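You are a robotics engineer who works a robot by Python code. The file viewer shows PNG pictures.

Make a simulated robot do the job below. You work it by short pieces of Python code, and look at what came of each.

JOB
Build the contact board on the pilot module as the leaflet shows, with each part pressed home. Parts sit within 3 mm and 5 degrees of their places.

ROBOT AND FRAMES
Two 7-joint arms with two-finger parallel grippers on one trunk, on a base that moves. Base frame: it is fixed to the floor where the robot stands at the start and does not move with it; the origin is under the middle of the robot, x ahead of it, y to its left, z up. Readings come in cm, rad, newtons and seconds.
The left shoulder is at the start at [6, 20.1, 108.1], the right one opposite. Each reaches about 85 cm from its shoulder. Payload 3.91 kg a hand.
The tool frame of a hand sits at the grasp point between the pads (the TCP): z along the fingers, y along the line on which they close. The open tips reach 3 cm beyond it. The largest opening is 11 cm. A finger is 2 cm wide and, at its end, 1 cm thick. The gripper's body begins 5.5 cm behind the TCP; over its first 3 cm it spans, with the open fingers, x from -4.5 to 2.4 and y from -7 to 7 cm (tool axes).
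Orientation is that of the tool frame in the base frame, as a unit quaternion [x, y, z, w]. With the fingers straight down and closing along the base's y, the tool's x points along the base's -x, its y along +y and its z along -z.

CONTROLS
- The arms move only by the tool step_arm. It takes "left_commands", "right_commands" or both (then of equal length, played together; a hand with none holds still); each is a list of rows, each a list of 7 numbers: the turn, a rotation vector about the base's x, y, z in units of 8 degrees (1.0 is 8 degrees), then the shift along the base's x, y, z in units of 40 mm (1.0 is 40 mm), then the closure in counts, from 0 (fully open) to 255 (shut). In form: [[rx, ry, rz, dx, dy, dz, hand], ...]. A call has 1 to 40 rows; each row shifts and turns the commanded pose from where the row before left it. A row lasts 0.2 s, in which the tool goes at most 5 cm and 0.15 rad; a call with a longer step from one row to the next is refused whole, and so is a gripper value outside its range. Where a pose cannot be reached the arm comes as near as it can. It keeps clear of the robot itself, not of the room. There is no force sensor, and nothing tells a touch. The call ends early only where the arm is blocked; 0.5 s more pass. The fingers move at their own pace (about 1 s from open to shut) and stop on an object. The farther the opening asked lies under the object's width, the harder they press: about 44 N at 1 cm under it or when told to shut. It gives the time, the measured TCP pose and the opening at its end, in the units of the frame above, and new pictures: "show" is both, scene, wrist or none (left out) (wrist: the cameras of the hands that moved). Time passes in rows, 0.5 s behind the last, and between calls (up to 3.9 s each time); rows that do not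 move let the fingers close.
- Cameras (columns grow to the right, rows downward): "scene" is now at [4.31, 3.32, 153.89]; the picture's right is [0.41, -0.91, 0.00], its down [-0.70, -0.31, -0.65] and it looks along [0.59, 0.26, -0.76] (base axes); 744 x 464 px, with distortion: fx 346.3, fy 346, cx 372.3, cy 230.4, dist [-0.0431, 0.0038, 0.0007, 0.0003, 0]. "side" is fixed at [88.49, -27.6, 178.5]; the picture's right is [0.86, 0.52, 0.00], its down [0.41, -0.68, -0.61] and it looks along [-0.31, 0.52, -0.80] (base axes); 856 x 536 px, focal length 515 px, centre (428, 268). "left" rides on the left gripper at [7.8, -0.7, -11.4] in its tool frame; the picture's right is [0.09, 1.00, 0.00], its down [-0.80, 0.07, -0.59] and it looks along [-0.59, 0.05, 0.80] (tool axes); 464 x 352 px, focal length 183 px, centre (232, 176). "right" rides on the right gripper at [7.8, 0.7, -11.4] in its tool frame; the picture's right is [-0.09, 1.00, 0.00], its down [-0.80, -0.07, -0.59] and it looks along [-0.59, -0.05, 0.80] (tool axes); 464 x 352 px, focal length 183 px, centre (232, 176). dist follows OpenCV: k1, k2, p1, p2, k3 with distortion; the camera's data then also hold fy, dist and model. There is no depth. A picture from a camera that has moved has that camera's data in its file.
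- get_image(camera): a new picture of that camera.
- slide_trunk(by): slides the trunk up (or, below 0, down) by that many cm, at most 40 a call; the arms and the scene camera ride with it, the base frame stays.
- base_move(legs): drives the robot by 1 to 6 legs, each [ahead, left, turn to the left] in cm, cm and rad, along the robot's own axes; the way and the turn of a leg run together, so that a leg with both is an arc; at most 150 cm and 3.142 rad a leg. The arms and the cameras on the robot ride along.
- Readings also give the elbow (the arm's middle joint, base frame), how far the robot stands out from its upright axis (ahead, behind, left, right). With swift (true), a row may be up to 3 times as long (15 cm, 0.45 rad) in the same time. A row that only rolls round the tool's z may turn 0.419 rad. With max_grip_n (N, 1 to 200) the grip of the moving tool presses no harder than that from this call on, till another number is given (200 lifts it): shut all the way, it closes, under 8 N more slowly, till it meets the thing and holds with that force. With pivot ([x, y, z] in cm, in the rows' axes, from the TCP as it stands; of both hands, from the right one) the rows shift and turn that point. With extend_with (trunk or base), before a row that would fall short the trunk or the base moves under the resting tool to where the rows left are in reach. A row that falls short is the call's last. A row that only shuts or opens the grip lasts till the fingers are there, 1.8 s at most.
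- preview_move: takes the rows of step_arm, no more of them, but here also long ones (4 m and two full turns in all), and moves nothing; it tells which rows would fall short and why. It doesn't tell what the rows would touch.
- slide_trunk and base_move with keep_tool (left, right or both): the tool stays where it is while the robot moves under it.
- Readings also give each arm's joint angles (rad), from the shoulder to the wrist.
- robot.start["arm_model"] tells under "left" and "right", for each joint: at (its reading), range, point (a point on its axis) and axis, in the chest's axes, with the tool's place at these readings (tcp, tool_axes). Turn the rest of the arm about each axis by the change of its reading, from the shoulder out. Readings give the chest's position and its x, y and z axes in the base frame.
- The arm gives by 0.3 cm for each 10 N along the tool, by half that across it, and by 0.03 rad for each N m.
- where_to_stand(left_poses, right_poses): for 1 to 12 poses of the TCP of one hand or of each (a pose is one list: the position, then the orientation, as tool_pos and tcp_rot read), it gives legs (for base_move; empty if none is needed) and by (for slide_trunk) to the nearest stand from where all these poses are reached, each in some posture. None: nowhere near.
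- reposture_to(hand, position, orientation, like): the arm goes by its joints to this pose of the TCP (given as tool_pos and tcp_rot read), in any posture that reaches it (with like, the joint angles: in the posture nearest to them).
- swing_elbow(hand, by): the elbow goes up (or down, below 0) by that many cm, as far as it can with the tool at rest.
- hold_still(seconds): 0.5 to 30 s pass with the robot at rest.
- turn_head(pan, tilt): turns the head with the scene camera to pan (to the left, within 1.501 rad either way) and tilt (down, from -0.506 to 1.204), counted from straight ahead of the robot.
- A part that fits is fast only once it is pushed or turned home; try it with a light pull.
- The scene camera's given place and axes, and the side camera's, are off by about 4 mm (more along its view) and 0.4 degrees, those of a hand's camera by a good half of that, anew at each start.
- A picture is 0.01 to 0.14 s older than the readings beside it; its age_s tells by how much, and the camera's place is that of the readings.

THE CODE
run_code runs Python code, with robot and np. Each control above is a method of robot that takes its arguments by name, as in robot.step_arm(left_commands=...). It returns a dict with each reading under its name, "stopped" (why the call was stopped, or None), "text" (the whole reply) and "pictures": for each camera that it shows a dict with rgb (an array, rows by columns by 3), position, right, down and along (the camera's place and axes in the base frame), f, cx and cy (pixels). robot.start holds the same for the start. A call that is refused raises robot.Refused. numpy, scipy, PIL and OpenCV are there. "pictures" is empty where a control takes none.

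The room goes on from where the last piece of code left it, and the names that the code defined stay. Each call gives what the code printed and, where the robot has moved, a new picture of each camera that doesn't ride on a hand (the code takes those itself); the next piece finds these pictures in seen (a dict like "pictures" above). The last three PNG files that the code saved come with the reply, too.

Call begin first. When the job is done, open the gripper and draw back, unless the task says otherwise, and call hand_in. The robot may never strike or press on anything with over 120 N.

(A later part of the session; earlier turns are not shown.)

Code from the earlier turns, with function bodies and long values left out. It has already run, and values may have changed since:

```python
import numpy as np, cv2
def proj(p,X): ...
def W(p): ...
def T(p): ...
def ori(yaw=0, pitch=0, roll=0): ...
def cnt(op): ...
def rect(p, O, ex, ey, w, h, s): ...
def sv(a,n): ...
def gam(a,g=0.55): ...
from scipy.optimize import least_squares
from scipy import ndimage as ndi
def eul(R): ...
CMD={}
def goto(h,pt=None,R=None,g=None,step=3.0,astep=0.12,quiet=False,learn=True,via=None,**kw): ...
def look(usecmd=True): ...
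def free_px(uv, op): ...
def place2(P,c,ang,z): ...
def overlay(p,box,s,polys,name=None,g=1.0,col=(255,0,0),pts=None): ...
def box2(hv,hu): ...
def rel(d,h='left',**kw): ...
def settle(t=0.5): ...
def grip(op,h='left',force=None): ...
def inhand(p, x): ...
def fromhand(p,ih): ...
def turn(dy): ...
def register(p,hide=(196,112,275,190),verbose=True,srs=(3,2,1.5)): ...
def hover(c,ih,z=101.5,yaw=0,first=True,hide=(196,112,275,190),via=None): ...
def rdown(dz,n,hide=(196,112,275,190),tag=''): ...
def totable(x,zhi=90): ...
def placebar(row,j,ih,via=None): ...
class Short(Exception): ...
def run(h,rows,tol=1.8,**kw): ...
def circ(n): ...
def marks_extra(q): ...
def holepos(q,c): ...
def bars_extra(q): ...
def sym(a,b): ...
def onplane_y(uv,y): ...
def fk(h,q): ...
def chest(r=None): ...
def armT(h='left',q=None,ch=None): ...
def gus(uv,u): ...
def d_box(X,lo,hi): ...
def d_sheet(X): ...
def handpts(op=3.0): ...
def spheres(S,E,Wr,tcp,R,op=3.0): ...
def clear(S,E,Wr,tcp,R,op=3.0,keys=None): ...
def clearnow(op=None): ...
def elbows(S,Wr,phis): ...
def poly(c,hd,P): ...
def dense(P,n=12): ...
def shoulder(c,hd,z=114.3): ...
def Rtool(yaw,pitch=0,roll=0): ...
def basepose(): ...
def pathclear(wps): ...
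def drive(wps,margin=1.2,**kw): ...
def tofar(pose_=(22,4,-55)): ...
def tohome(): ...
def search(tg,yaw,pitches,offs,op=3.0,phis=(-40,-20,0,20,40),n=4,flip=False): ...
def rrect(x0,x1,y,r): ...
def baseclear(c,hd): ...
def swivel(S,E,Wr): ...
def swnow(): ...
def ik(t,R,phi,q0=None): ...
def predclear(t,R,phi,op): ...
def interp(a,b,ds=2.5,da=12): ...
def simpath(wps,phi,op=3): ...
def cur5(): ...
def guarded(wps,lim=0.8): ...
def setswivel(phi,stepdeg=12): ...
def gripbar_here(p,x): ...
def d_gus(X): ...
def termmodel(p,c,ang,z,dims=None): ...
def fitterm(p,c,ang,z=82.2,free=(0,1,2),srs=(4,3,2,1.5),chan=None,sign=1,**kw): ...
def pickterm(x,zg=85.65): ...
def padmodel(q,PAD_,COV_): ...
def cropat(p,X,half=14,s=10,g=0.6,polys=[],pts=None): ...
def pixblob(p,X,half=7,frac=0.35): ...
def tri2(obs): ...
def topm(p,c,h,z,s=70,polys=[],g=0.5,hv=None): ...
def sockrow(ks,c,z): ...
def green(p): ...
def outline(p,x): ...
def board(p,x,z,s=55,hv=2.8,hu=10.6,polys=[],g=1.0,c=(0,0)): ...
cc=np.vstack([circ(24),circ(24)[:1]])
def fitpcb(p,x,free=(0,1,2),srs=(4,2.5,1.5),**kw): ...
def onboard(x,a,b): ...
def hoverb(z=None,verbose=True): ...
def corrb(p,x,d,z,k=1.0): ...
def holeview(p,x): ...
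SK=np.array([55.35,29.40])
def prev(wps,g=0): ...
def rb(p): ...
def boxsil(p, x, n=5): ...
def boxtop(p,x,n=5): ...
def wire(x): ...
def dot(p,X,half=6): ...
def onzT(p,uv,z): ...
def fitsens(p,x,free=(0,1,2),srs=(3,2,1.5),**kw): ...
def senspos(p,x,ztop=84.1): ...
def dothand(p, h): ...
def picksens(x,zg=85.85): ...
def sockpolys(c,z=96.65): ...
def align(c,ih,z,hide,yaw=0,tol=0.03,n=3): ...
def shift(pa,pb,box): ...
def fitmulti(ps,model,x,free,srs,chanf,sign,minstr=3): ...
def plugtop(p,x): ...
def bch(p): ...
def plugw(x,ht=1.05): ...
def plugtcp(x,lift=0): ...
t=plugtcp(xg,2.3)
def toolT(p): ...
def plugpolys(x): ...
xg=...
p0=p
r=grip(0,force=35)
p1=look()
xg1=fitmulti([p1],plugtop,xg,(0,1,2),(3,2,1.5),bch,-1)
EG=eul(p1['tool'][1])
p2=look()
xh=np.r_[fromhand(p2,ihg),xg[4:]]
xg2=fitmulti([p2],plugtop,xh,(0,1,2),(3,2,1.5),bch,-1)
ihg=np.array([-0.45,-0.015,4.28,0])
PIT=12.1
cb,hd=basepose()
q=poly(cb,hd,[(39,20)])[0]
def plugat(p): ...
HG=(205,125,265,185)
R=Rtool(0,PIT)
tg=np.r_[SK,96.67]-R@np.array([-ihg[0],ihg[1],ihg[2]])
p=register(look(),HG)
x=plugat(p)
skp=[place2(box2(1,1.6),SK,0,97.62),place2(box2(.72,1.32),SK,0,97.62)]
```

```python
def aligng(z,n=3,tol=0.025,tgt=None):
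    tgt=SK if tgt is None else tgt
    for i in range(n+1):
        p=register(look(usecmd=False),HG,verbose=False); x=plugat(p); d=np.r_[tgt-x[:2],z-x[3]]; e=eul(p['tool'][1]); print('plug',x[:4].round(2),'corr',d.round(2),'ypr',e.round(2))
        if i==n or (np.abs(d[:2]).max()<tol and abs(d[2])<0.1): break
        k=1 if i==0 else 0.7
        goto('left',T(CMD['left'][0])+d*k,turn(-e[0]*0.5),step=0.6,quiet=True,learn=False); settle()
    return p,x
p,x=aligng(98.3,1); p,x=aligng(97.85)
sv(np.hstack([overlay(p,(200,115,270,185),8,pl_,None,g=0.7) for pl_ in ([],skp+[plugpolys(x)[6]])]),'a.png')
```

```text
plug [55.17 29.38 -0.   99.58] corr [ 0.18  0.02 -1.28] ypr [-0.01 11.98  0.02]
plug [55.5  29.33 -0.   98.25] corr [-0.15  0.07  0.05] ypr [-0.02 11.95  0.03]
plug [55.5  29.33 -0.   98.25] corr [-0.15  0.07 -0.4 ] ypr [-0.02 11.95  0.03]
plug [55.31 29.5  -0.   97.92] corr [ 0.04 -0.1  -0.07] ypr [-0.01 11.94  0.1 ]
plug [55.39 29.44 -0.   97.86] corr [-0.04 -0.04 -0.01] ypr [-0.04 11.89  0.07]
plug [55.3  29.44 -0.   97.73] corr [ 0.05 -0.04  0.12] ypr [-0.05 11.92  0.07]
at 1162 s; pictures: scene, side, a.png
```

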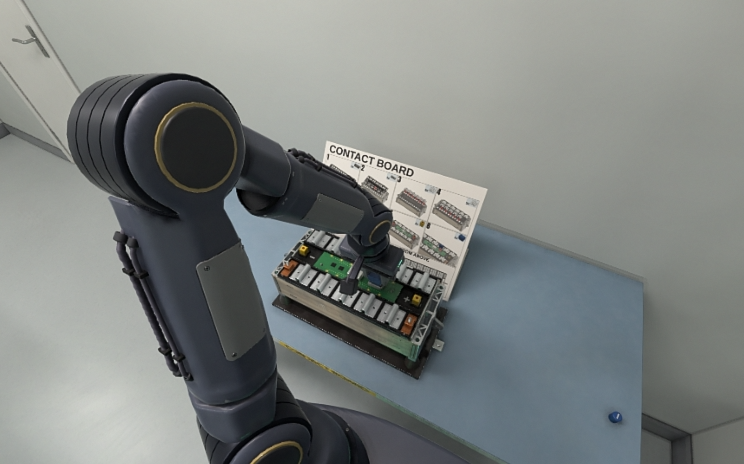

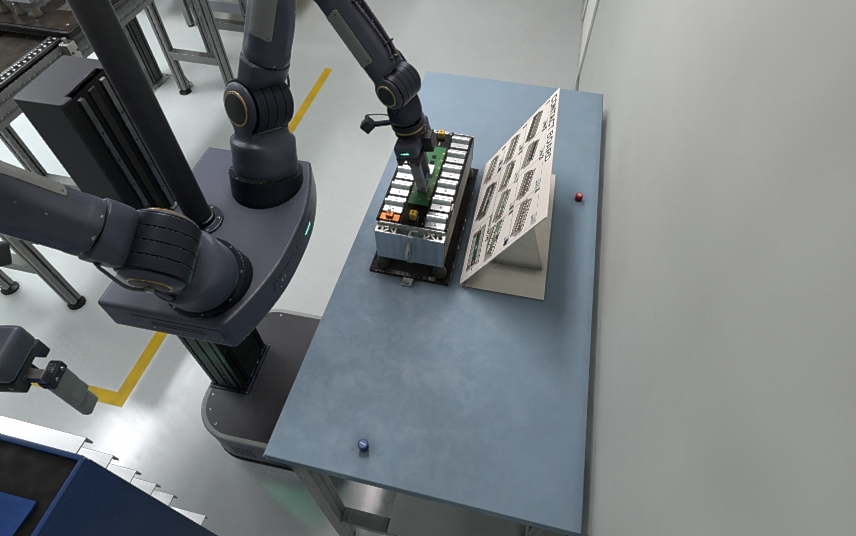

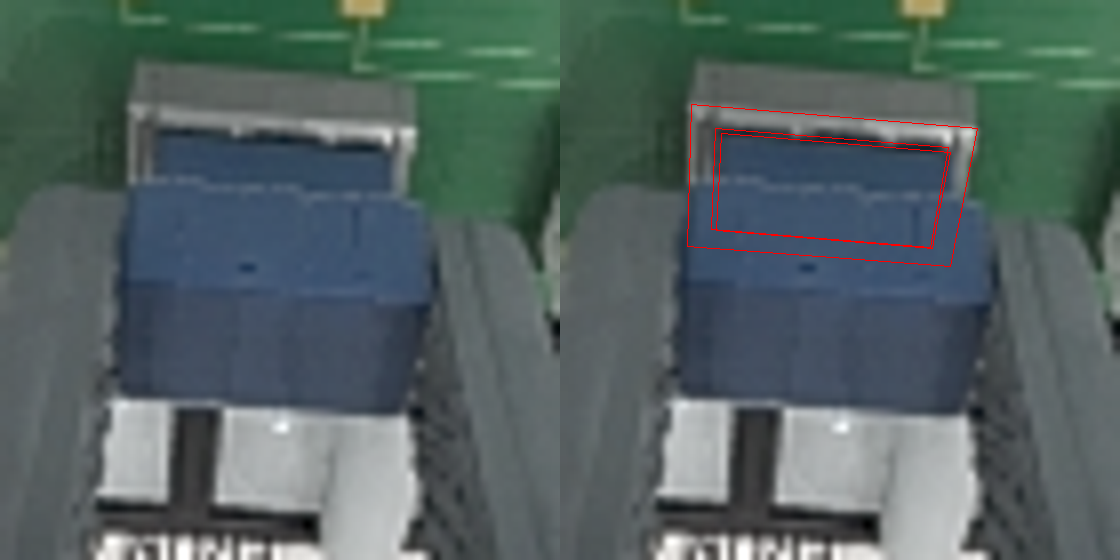

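```python
rel([0.015,-0.04,-0.12],learn=False,quiet=True)
o=rdown(0.15,3,hide=HG)
for q in o: print(plugat(q)[:4].round(2))
sv(np.hstack([overlay(q,(200,115,270,185),6,[],None,g=0.7) for q in o]),'a.png')
```

```text
cmd z 101.95 tool [ 54.84  29.37 101.85] dz -0.11 ypr [-0.03 11.97  0.07] op 3.07 n 126 rms 0.29
 cmd z 101.80 tool [ 54.86  29.38 101.81] dz 0.01 ypr [-0.07 12.05  0.06] op 3.07 n 126 rms 0.31
 cmd z 101.65 tool [ 54.86  29.38 101.78] dz 0.12 ypr [-0.06 12.17  0.13] op 3.07 n 126 rms 0.29
[55.29 29.36 -0.   97.57]
[55.31 29.37 -0.   97.53]
[55.32 29.38 -0.   97.5 ]
at 1164 s; pictures: scene, side, a.png
```

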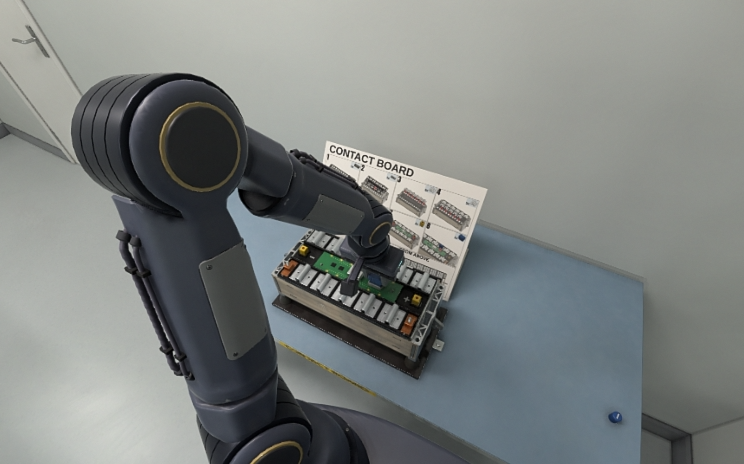

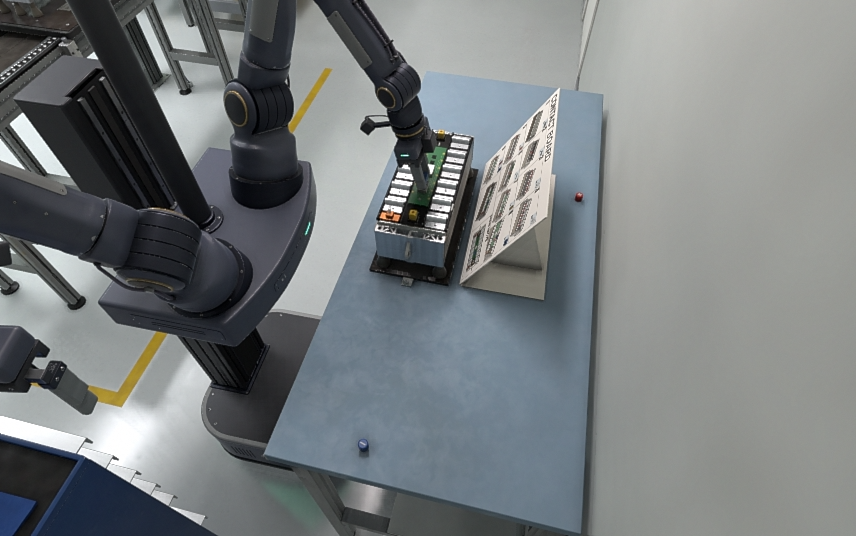

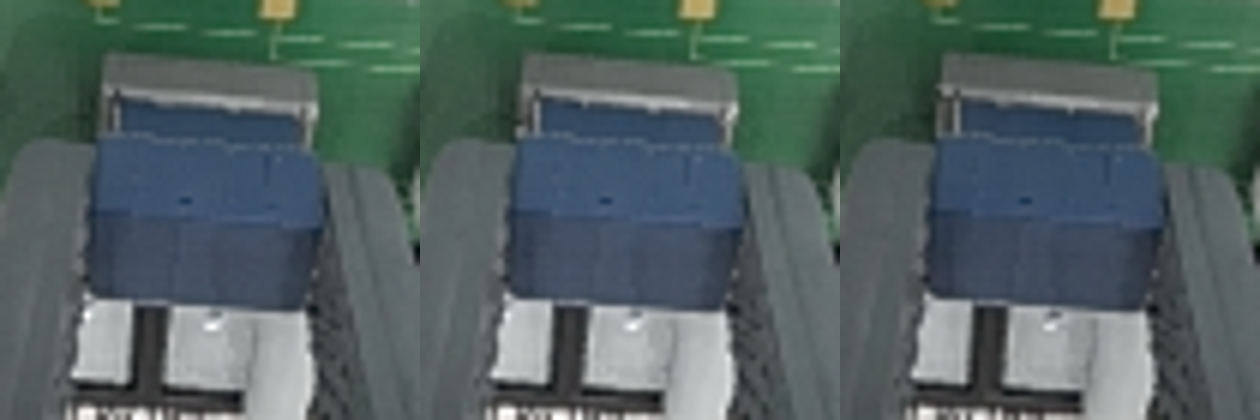

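```python
rel([0.07,0.03,0],learn=False,quiet=True)
o=rdown(0.02,1,hide=HG)+rdown(0.15,2,hide=HG)
for q in o: print(plugat(q)[:4].round(2))
sv(np.hstack([overlay(q,(200,115,270,185),6,[],None,g=0.7) for q in o]),'a.png')
```

```text
cmd z 101.63 tool [ 54.93  29.37 101.52] dz -0.11 ypr [-0.04 11.98  0.08] op 3.07 n 126 rms 0.28
 cmd z 101.48 tool [ 54.93  29.36 101.45] dz -0.03 ypr [-0.06 11.95  0.09] op 3.07 n 124 rms 0.27
 cmd z 101.33 tool [ 54.94  29.35 101.21] dz -0.12 ypr [-0.06 11.92  0.09] op 3.07 n 125 rms 0.31
[55.38 29.36 -0.   97.24]
[55.38 29.35 -0.   97.17]
[55.38 29.34 -0.   96.93]
at 1167 s; pictures: scene, side, a.png
```

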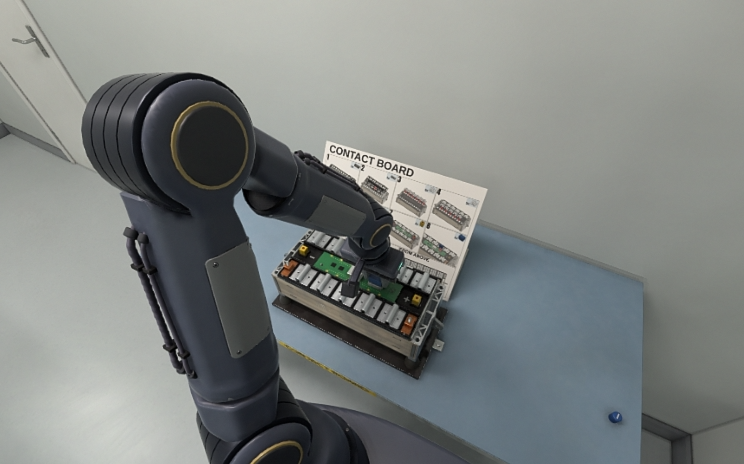

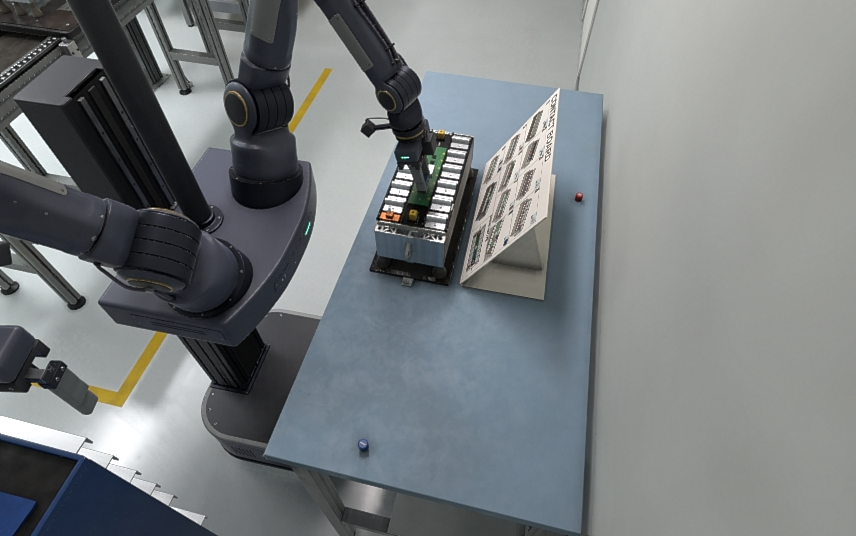

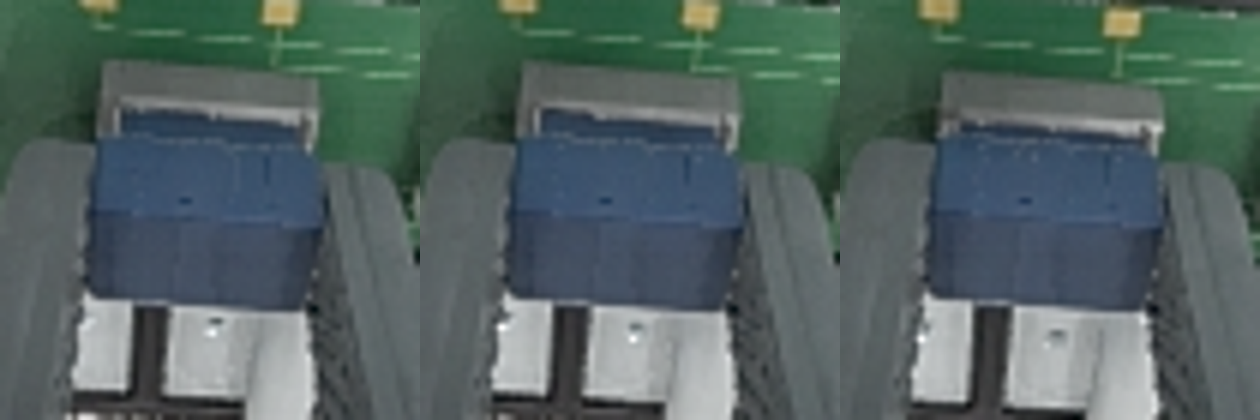

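```python
o=rdown(0.2,2,hide=HG)+rdown(0.3,3,hide=HG)
for q in o: print(plugat(q)[:4].round(2),shift(o[0],q,(215,145,255,172)).round(2))
sv(np.hstack([overlay(q,(200,115,270,185),6,[],None,g=0.7) for q in (o[0],o[1],o[-1])]),'a.png')
```

```text
cmd z 101.13 tool [ 54.93  29.32 101.1 ] dz -0.04 ypr [-0.05 11.99  0.2 ] op 3.07 n 126 rms 0.29
 cmd z 100.93 tool [ 54.94  29.34 100.95] dz 0.02 ypr [-0.08 11.96  0.12] op 3.07 n 126 rms 0.30
 cmd z 100.63 tool [ 54.96  29.37 100.94] dz 0.30 ypr [-0.04 12.32  0.13] op 3.07 n 126 rms 0.29
 cmd z 100.33 tool [ 54.95  29.38 100.94] dz 0.61 ypr [-0.04 12.43  0.09] op 3.07 n 125 rms 0.28
 cmd z 100.03 tool [ 54.95  29.38 100.94] dz 0.91 ypr [-0.05 12.47  0.08] op 3.07 n 126 rms 0.30
[55.38 29.32 -0.   96.82] [ 0. -0.]
[55.39 29.33 -0.   96.67] [-0.09  0.06]
[55.43 29.37 -0.   96.66] [-0.33  0.  ]
[55.43 29.37 -0.   96.67] [-0.33  0.01]
[55.43 29.37 -0.   96.66] [-0.33  0.03]
at 1169 s; pictures: scene, side, a.png
```

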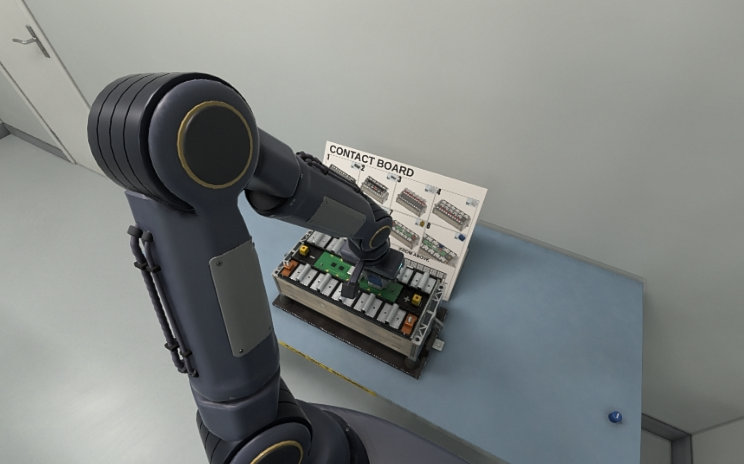

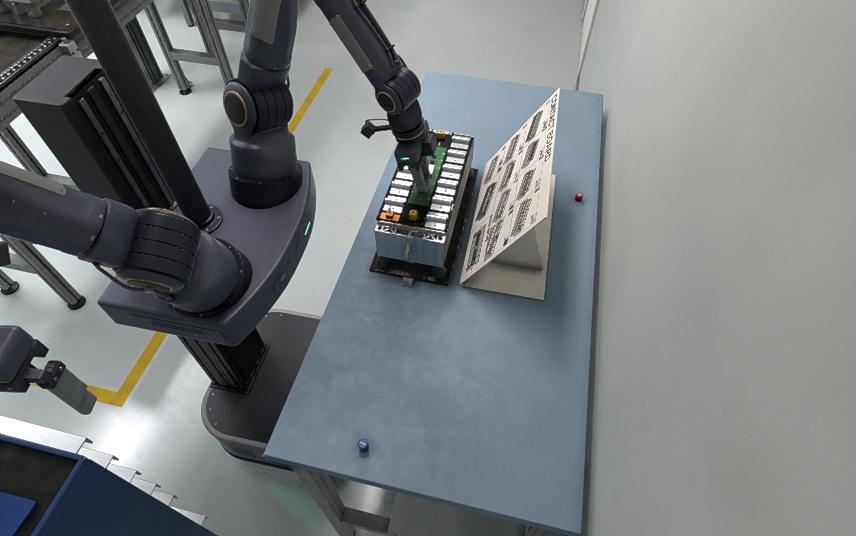

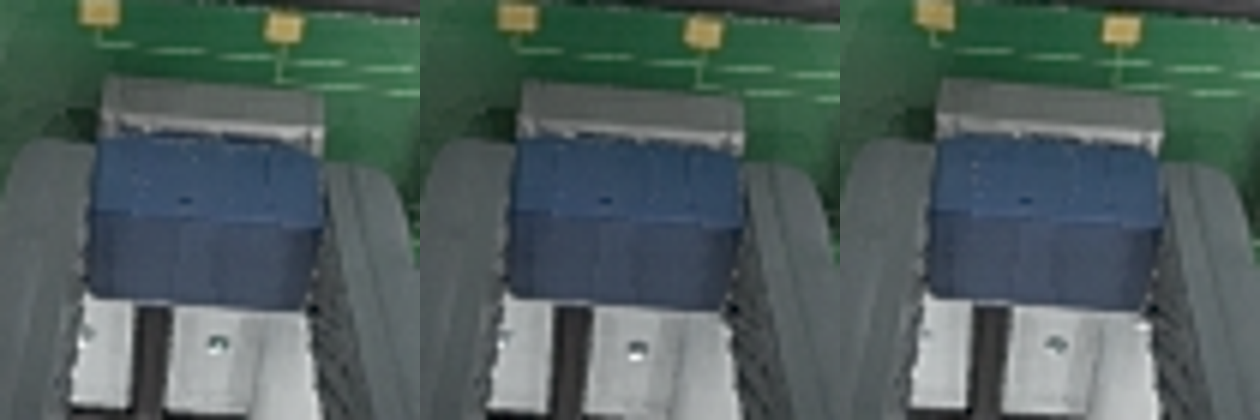

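```python
o=rdown(-0.55,1,hide=HG)+rdown(-0.45,1,hide=HG)+rdown(-0.07,2,hide=HG)
for q in o: print(shift(o[0],q,(260,40,360,130)).round(2),shift(o[0],q,(215,145,255,172)).round(2))
o+=rdown(0.55,2,hide=HG)
rel([0,0,0.92],learn=False,quiet=True,step=0.4)
grip(3.9); rel([0,0,3.2],step=0.8,learn=False,quiet=True); grip(7)
p=register(look(),None); pPL=p
xs=np.r_[SK,0,96.66,0.81,1.58,2.72]
sv(np.hstack([overlay(p,(190,95,280,185),6,pl_,None,g=0.8) for pl_ in ([],skp+plugpolys(xs)[:6])]),'a.png')
```

```text
cmd z 100.58 tool [ 54.95  29.38 100.94] dz 0.36 ypr [-0.05 12.42  0.06] op 3.07 n 126 rms 0.30
 cmd z 101.03 tool [ 54.97  29.39 100.95] dz -0.08 ypr [-0.07 12.21 -0.02] op 3.07 n 126 rms 0.29
 cmd z 101.10 tool [ 54.96  29.39 100.95] dz -0.15 ypr [-0.08 12.25 -0.03] op 3.07 n 126 rms 0.25
 cmd z 101.17 tool [ 54.96  29.39 100.95] dz -0.22 ypr [-0.08 12.25 -0.01] op 3.07 n 126 rms 0.29
[-0.  0.] [ 0. -0.]
[-0.08 -0.15] [-0.01  0.01]
[-0.04 -0.14] [-0.03  0.  ]
[-0.08 -0.07] [-0.01 -0.02]
 cmd z 100.62 tool [ 54.95  29.39 100.94] dz 0.32 ypr [-0.09 12.41  0.01] op 3.07 n 126 rms 0.33
 cmd z 100.07 tool [ 54.95  29.38 100.93] dz 0.86 ypr [-0.07 12.52  0.05] op 3.07 n 126 rms 0.32
opening 3.91
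opening 6.95
register [-0.08 -0.   -0.1 ] [-0.01 -0.17 -0.03] n 172 rms 0.29 sd [0.02 0.01 0.02] tool [ 54.89  29.42 104.1 ]
at 1178 s; pictures: scene, side, a.png
```

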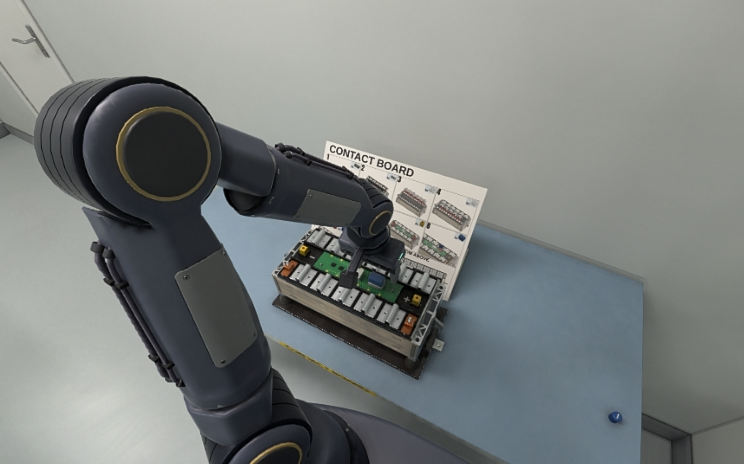

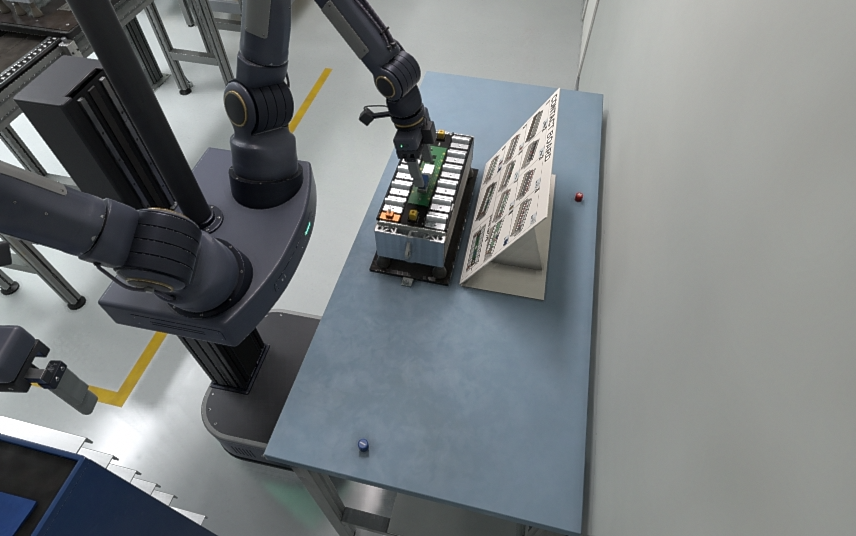

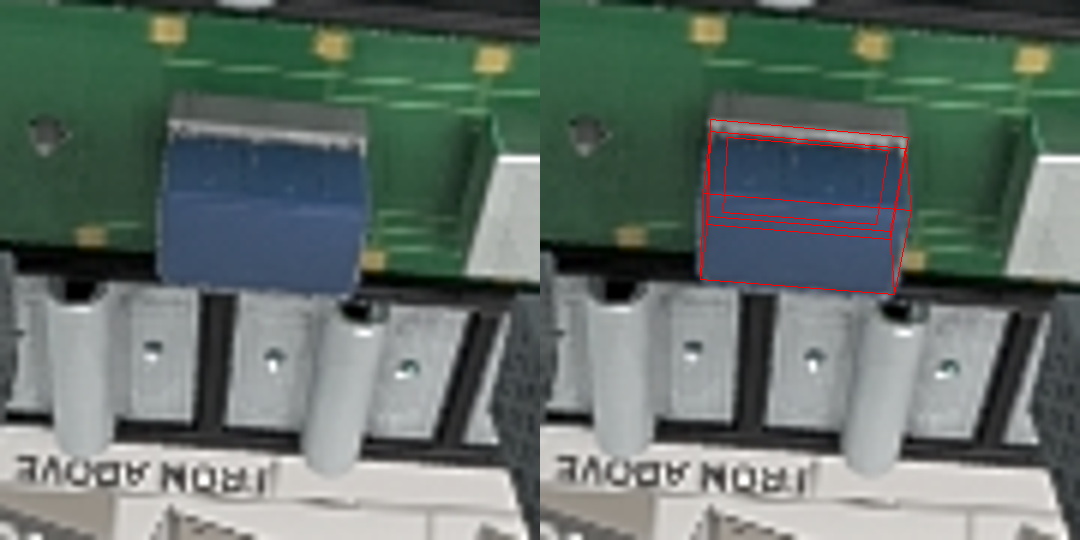

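```python
UV={'R':[],'L':[]}
goto('left',[52,24,105],ori(0,0),g=cnt(8),quiet=True)
for key,u0,sg in (('R',19.4,1),('L',49.03,-1)):
    goto('left',[52,u0+sg*4,105],ori(0,0),quiet=True)
    for (v,du) in [(53.5,6),(50.3,0),(54.5,0),(52.5,-5)]:
        goto('left',[v,u0+sg*du,103.0],ori(0,0),quiet=True); settle(); UV[key].append(register(look(),None))
    rel([0,0,2],quiet=True)
sv(np.vstack([np.hstack([cropat(q,[50.25,u0,97.6],half=24,s=6,g=0.8) for q in UV[key]]) for key,u0 in (('R',19.4),('L',49.03))]),'a.png')
sv(np.vstack([np.hstack([topm(q,[50.25,u0],1.6,z,s=70,g=0.8,polys=[cc*0.3+[50.25,u0]]) for q in UV[key]]) for key,u0 in (('R',19.4),('L',49.03)) for z in (98.5,97.45)]),'b.png')
```

```text
register [-0.09 -0.08 -0.03] [-0.01 -0.15  0.02] n 185 rms 0.27 sd [0.02 0.01 0.02] tool [ 53.39  25.29 103.03]
register [-0.09 -0.06 -0.1 ] [ 0.   -0.02  0.01] n 69 rms 0.30 sd [0.03 0.03 0.05] tool [ 50.17  19.3  102.85]
register [ 0.03 -0.05 -0.05] [-0.   -0.06  0.01] n 113 rms 0.25 sd [0.02 0.02 0.03] tool [ 54.5   19.38 102.94]
register [-0.08 -0.1  -0.06] [-0.03 -0.02  0.04] n 41 rms 0.22 sd [0.02 0.04 0.05] tool [ 52.42  14.35 102.94]
register [-0.07  0.09 -0.17] [ 0.05 -0.07 -0.04] n 184 rms 0.29 sd [0.02 0.01 0.02] tool [ 53.45  43.14 102.73]
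register [-0.1   0.13 -0.07] [ 0.03  0.   -0.03] n 72 rms 0.34 sd [0.03 0.02 0.05] tool [ 50.26  49.26 102.97]
register [-0.03  0.16 -0.06] [ 0.06 -0.03 -0.05] n 118 rms 0.30 sd [0.02 0.02 0.03] tool [ 54.56  49.28 102.95]
register [-0.12  0.16 -0.07] [ 0.02  0.   -0.03] n 53 rms 0.27 sd [0.04 0.03 0.05] tool [ 52.39  54.24 103.  ]
at 1195 s; pictures: scene, side, a.png, b.png
```

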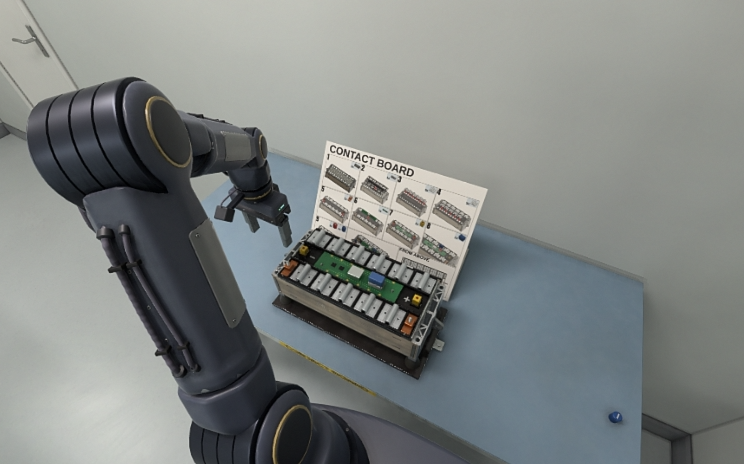

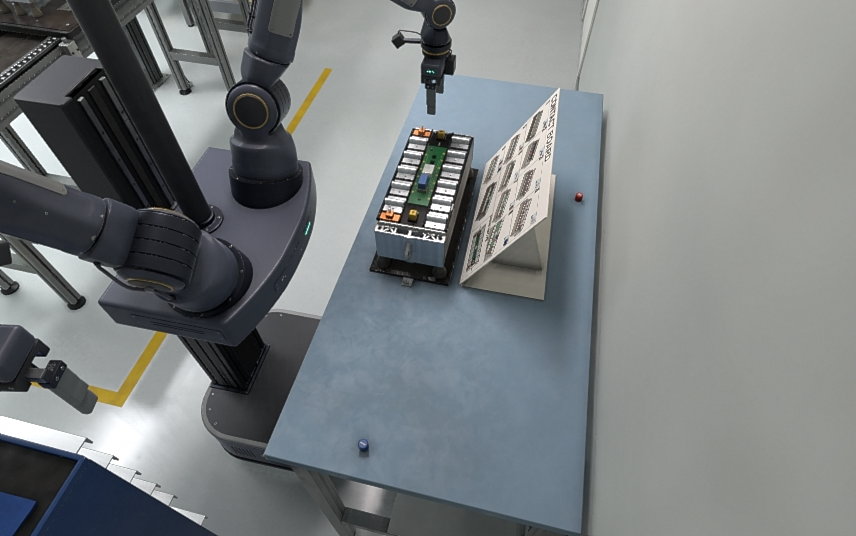

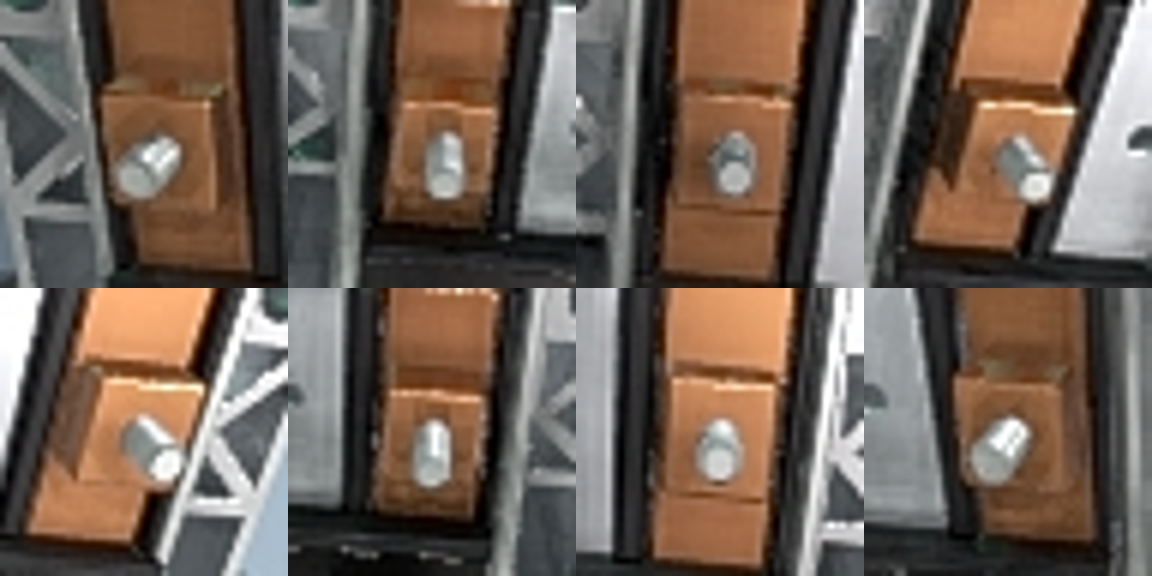

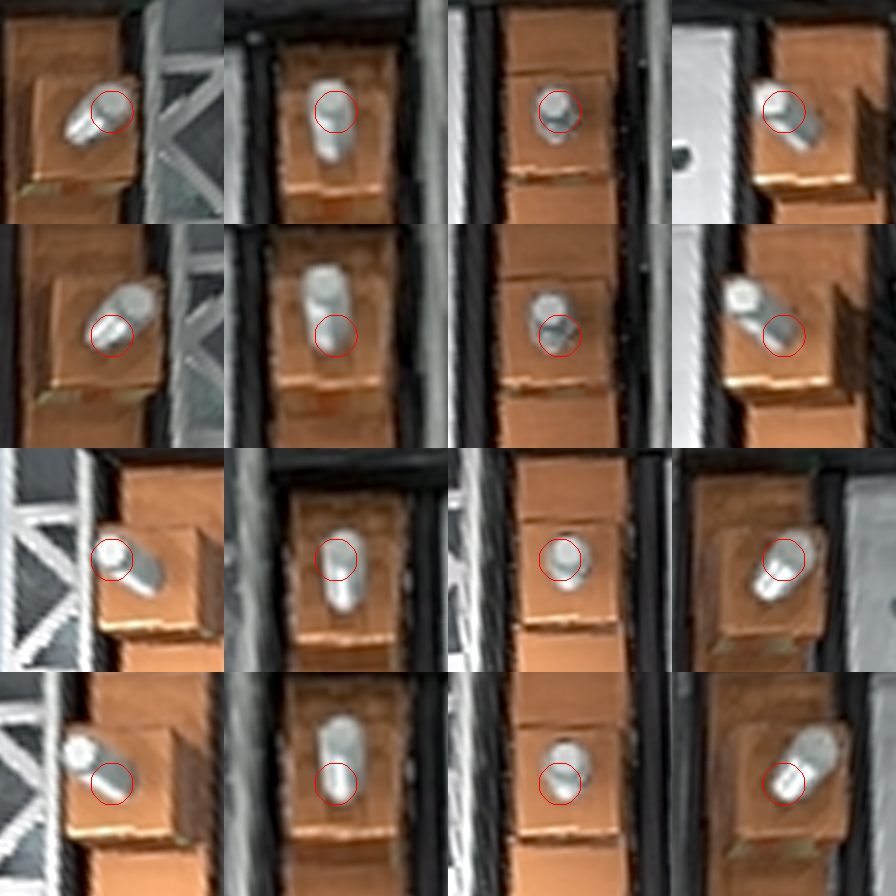

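```python
from scipy.spatial import ConvexHull
def hullpts(p,rings,c,n=36):
    C=circ(n); X=np.vstack([place2(C*r,c,0,z) for r,z in rings]); uv=proj(p,W(X)); h=ConvexHull(uv); return uv[h.vertices]
def silfit(ps,rings,x,free,chanf,sign,srs=(2,1.5,1.2),minstr=4,okf=None,prior=None):
    x=np.array(x,float); free=list(free)
    def contour(p,x,N=40):
        H=hullpts(p,rings(x),x[:2]); c0=H.mean(0); a=np.arange(N)*2*np.pi/N; D=np.c_[np.cos(a),np.sin(a)]
        k=np.argmax(H@D.T,0); return H[k],D
    for sr in srs:
        E=[]
        for p in ps:
            H=hullpts(p,rings(x),x[:2]); Hc=np.vstack([H,H[:1]]); L=np.r_[0,np.cumsum(np.linalg.norm(np.diff(Hc,axis=0),axis=1))]
            s_=np.linspace(0,L[-1],41)[:-1]; a=np.c_[np.interp(s_,L,Hc[:,0]),np.interp(s_,L,Hc[:,1])]
            k=np.searchsorted(L,s_,side='right')-1; t=(Hc[k+1]-Hc[k]); t/=np.linalg.norm(t,axis=1)[:,None]; n=np.c_[t[:,1],-t[:,0]]; n*=np.sign(((a-H.mean(0))*n).sum(1))[:,None]
            ss=np.arange(-sr-1,sr+1.01,0.25); P=a[:,None]+ss[None,:,None]*n[:,None]
            pr=ndi.map_coordinates(chanf(p),[P[...,1],P[...,0]],order=1); d=ndi.gaussian_filter1d(pr,2.0,axis=1,order=1)*4*sign
            j=np.argmax(d[:,4:-4],1)+4; i=np.arange(len(a)); y0,y1,y2=d[i,j-1],d[i,j],d[i,j+1]; den=y0-2*y1+y2
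            off=ss[j]+0.25*np.clip(np.where(den<0,0.5*(y0-y2)/np.minimum(den,-1e-9),0),-1,1)
            ok=(y1>minstr)&(j>4)&(j<len(ss)-5)&free_px(a,p['op'])
            if okf: ok&=okf(p,a,n)
            E.append((p,(a+off[:,None]*n)[ok],n[ok])); p['lastpts']=E[-1][1]
        x0=x.copy()
        def f(y):
            z=x.copy(); z[free]=y; r=[]
            for p,e,n in E:
                H=hullpts(p,rings(z),z[:2]); r.append((H@n.T).max(0)-(e*n).sum(1))
            return np.concatenate(r+[0.05*(y-x0[free])])
        so=least_squares(f,x[free],loss='soft_l1',f_scale=0.3,diff_step=None,x_scale=1.0); x[free]=so.x
    print(x.round(3),[len(e) for p,e,n in E],'rms %.2f'%np.std(so.fun)); return x
def sat(p):
    a=p['rgb'].astype(float); return 300*(a[...,0]-a[...,2])/(a.sum(2)+30)
studr=lambda x:[(x[2],x[4]),(x[2],x[3]-0.3),(x[2]-0.1,x[3])]
ST_R=silfit(UV['R'],studr,[50.25,19.45,0.3,98.75,97.45],(0,1,2,3,4),sat,1)
ST_L=silfit(UV['L'],studr,[50.25,48.97,0.3,98.75,97.45],(0,1,2,3,4),sat,1)
sv(np.vstack([np.hstack([cropat(q,[x[0],x[1],98],half=14,s=10,g=0.8,polys=[place2(cc*r,x[:2],0,z) for r,z in studr(x)],pts=q['lastpts']) for q in UV[key]]) for key,x in (('R',ST_R),('L',ST_L))]),'a.png')
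```

```text
[50.314 19.487  0.314 98.894 97.546] [37, 40, 39, 37] rms 0.24
[50.29  48.927  0.312 98.878 97.548] [31, 39, 40, 39] rms 0.33
at 1195 s; pictures: a.png
```

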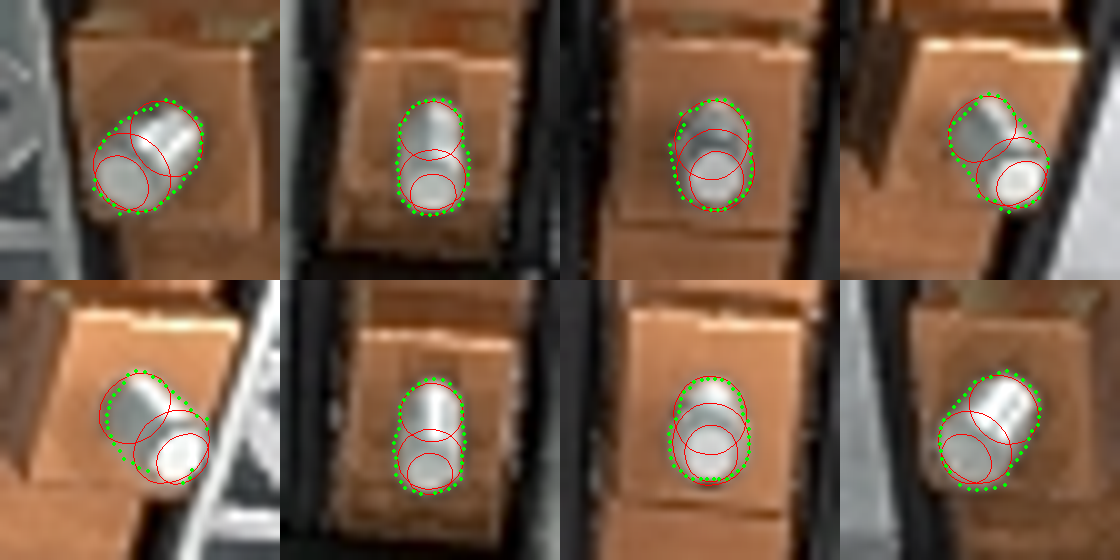

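```python
def allpics():
    out=[];seen_=set()
    def rec(o,name,d):
        if id(o) in seen_ or d>3: return
        if isinstance(o,dict):
            seen_.add(id(o))
            if 'rgb' in o and 'position' in o: out.append((name,o)); return
            for k,v in list(o.items()): rec(v,name+'[%r]'%(k,),d+1)
        elif isinstance(o,(list,tuple)) and len(o)<200:
            seen_.add(id(o))
            for k,v in enumerate(o): rec(v,name+'[%d]'%k,d+1)
    for k,v in list(globals().items()):
        if not k.startswith('_'): rec(v,k,0)
    return out
AP=allpics(); print(len(AP))
def leaf(s_,u): return np.array([67.5+0.49*s_-0.02*(u-15),u,82.6+0.872*s_])
def bestviews(X,n=5):
    res=[]
    for nm,p in AP:
        cpos=T(p['position']); d=X-cpos; dep=(W(X)-p['position'])@p['along']
        if dep<3: continue
        uv=proj(p,W(X[None]))[0]; H,Wd=p['rgb'].shape[:2]
        if not(5<uv[0]<Wd-5 and 5<uv[1]<H-5): continue
        if Wd==464 and not free_px(uv[None],p.get('op',11))[0]: continue
        t=(97.2-cpos[2])/d[2]; q=cpos+t*d
        if q[0]<64.2 and 16<q[1]<53: continue
        cosi=-(d@np.array([-0.872,0,0.49]))/np.linalg.norm(d)
        res.append((p['f']/dep*np.sqrt(max(cosi,0)),nm,p))
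    res.sort(key=lambda r:-r[0]); return res[:n]
for u in (24,46):
    print(u,[(round(a,1),b) for a,b,c_ in bestviews(leaf(4,u))])
def leafview(p,s0,s1,u0,u1,sc,g=1.0):
    o=leaf(s1,u1); ex=leaf(s1,u0)-o; ex/=np.linalg.norm(ex); ey=leaf(s0,u1)-o; ey/=np.linalg.norm(ey)
    return gam(rect(p,o,ex,ey,u1-u0,s1-s0,sc),g)
sv(np.vstack([leafview(b[2],0,11,14,58,27) for b in bestviews(leaf(4,24),2)+bestviews(leaf(4,46),2)]),'a.png')
```

```text
149
24 [(np.float64(7.2), 'p4'), (np.float64(7.0), 'CC[2]'), (np.float64(7.0), 'CAL[2]'), (np.float64(6.0), 'c1'), (np.float64(6.0), 'p5')]
46 [(np.float64(6.8), 'p5'), (np.float64(5.7), 'p4'), (np.float64(4.6), 'm1'), (np.float64(2.1), "seen['side']"), (np.float64(2.1), 'D0')]
at 1195 s; pictures: a.png
```

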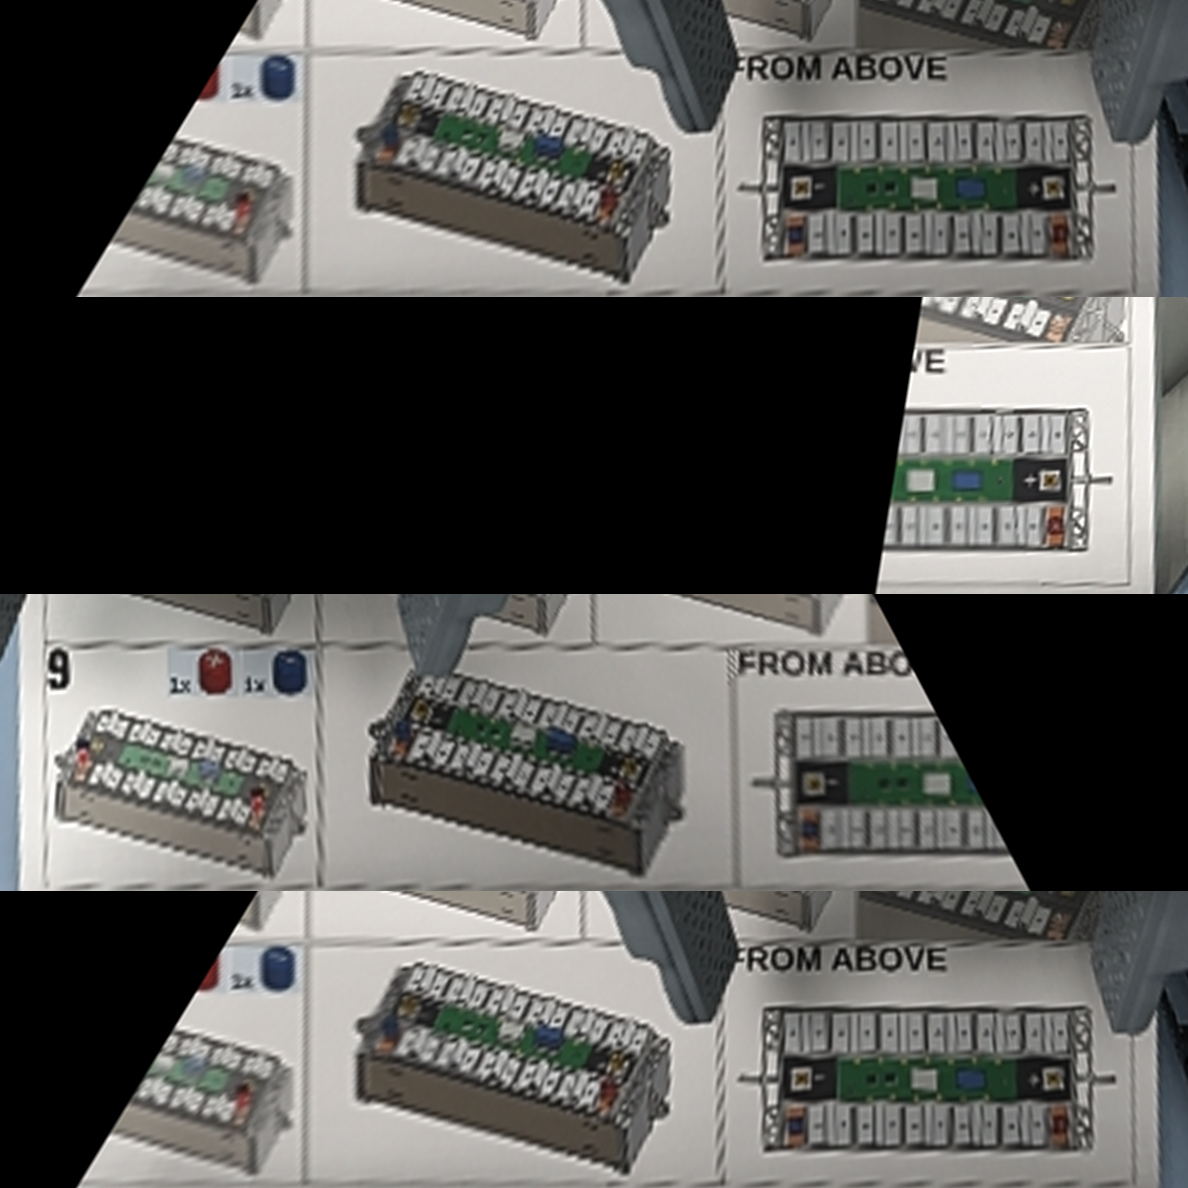

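```python
D_=dict(AP)
sv(np.vstack([np.hstack([leafview(D_['p4'],1,5.5,26,30.5,90,0.6),leafview(D_['p5'],1,5.5,25.5,30,90,0.6),leafview(D_['CC[2]'],1,5.5,16.5,21,90,0.6)]),
 np.hstack([leafview(D_['p5'],6,10.5,46.3,50.8,90,0.6),leafview(D_['p4'],4,8.5,41,45.5,90,0.6),leafview(D_['p5'],4,8.5,40.5,45,90,0.6)])]),'a.png')
```

```text
at 1195 s; pictures: a.png
```

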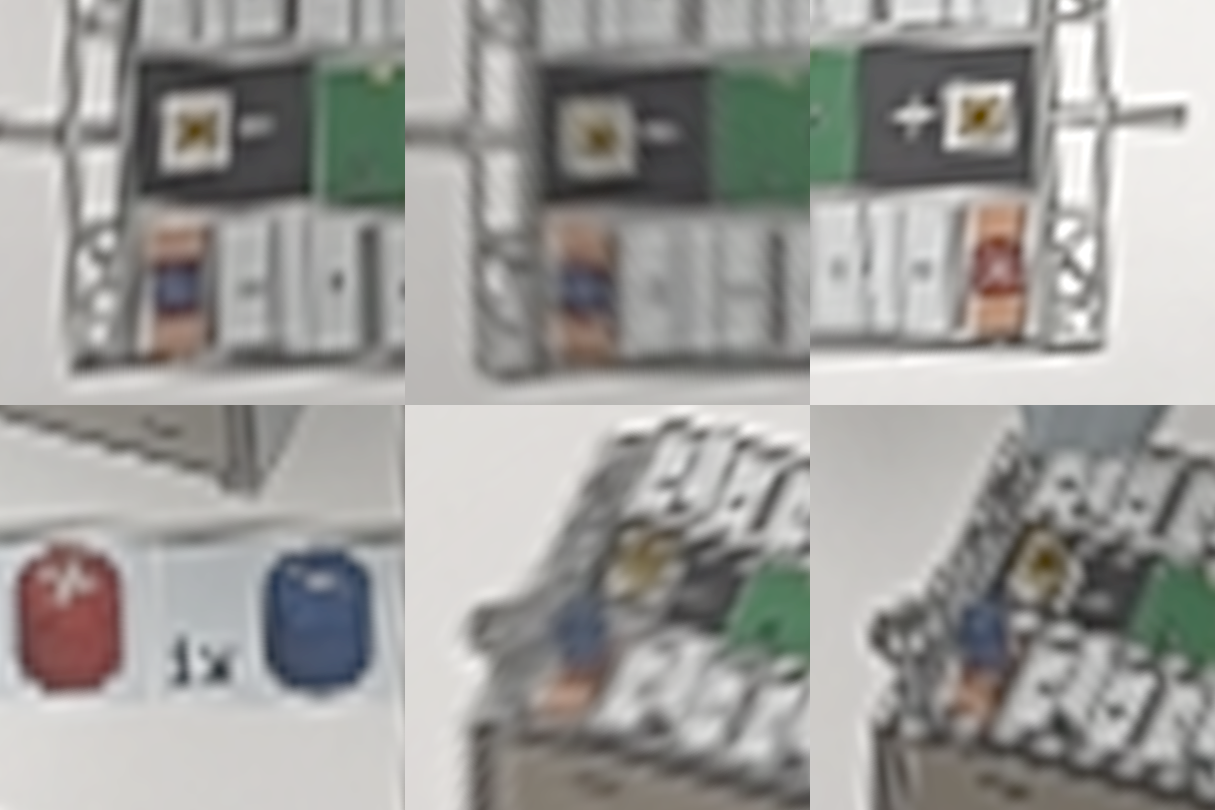

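```python
tofar((22,4,-55))
goto('left',[57,-25,91],ori(-102.8,0),g=cnt(6),via=[([58,-22,100],ori(-80,0))]); settle(); KV=[look()]
for w in [(60,-27.5,89),(53.5,-24,89),(57,-25,88.5)]:
    goto('left',w,ori(-102.8,0),quiet=True); settle(); KV.append(look())
def blu(p):
    a=p['rgb'].astype(float); return 300*(a[...,2]-a[...,0])/(a.sum(2)+30)
capr=lambda x:[(x[2],82.0),(x[2],82+x[3])]
xc=silfit(KV,capr,[57.0,-25.0,0.9,2.0],(0,1,2,3),blu,-1,srs=(4,3,2,1.5))
sv(np.vstack([np.hstack([cropat(q,[xc[0],xc[1],83],half=20,s=7,g=0.7,polys=[place2(cc*r,xc[:2],0,z) for r,z in capr(xc)] if k else [],pts=q['lastpts'] if k else None) for q in KV]) for k in (0,1)]),'a.png')
```

```text
path clearance {'module': 4.4, 'legs': 9.4, 'stretch': 12.0, 'col': 12.8, 'cab': 10.2}
base [21.7  4.8] -54.9 {'module': 4.1, 'legs': 10.2, 'stretch': 12.3, 'col': 13.1, 'cab': 10.9} trunk 114.27
left at [ 57.07 -25.21  91.04] err [ 0.07 -0.21  0.04] ypr [-102.9   -0.2   -0.1] op 6.0 q [-0.26  0.84 -0.12  1.84 -0.48  0.58 -0.24] elb [ 57.  -8. 138.]
[ 56.932 -25.184   0.914   1.768] [40, 40, 25, 40] rms 0.35
at 1210 s; pictures: scene, side, a.png
```

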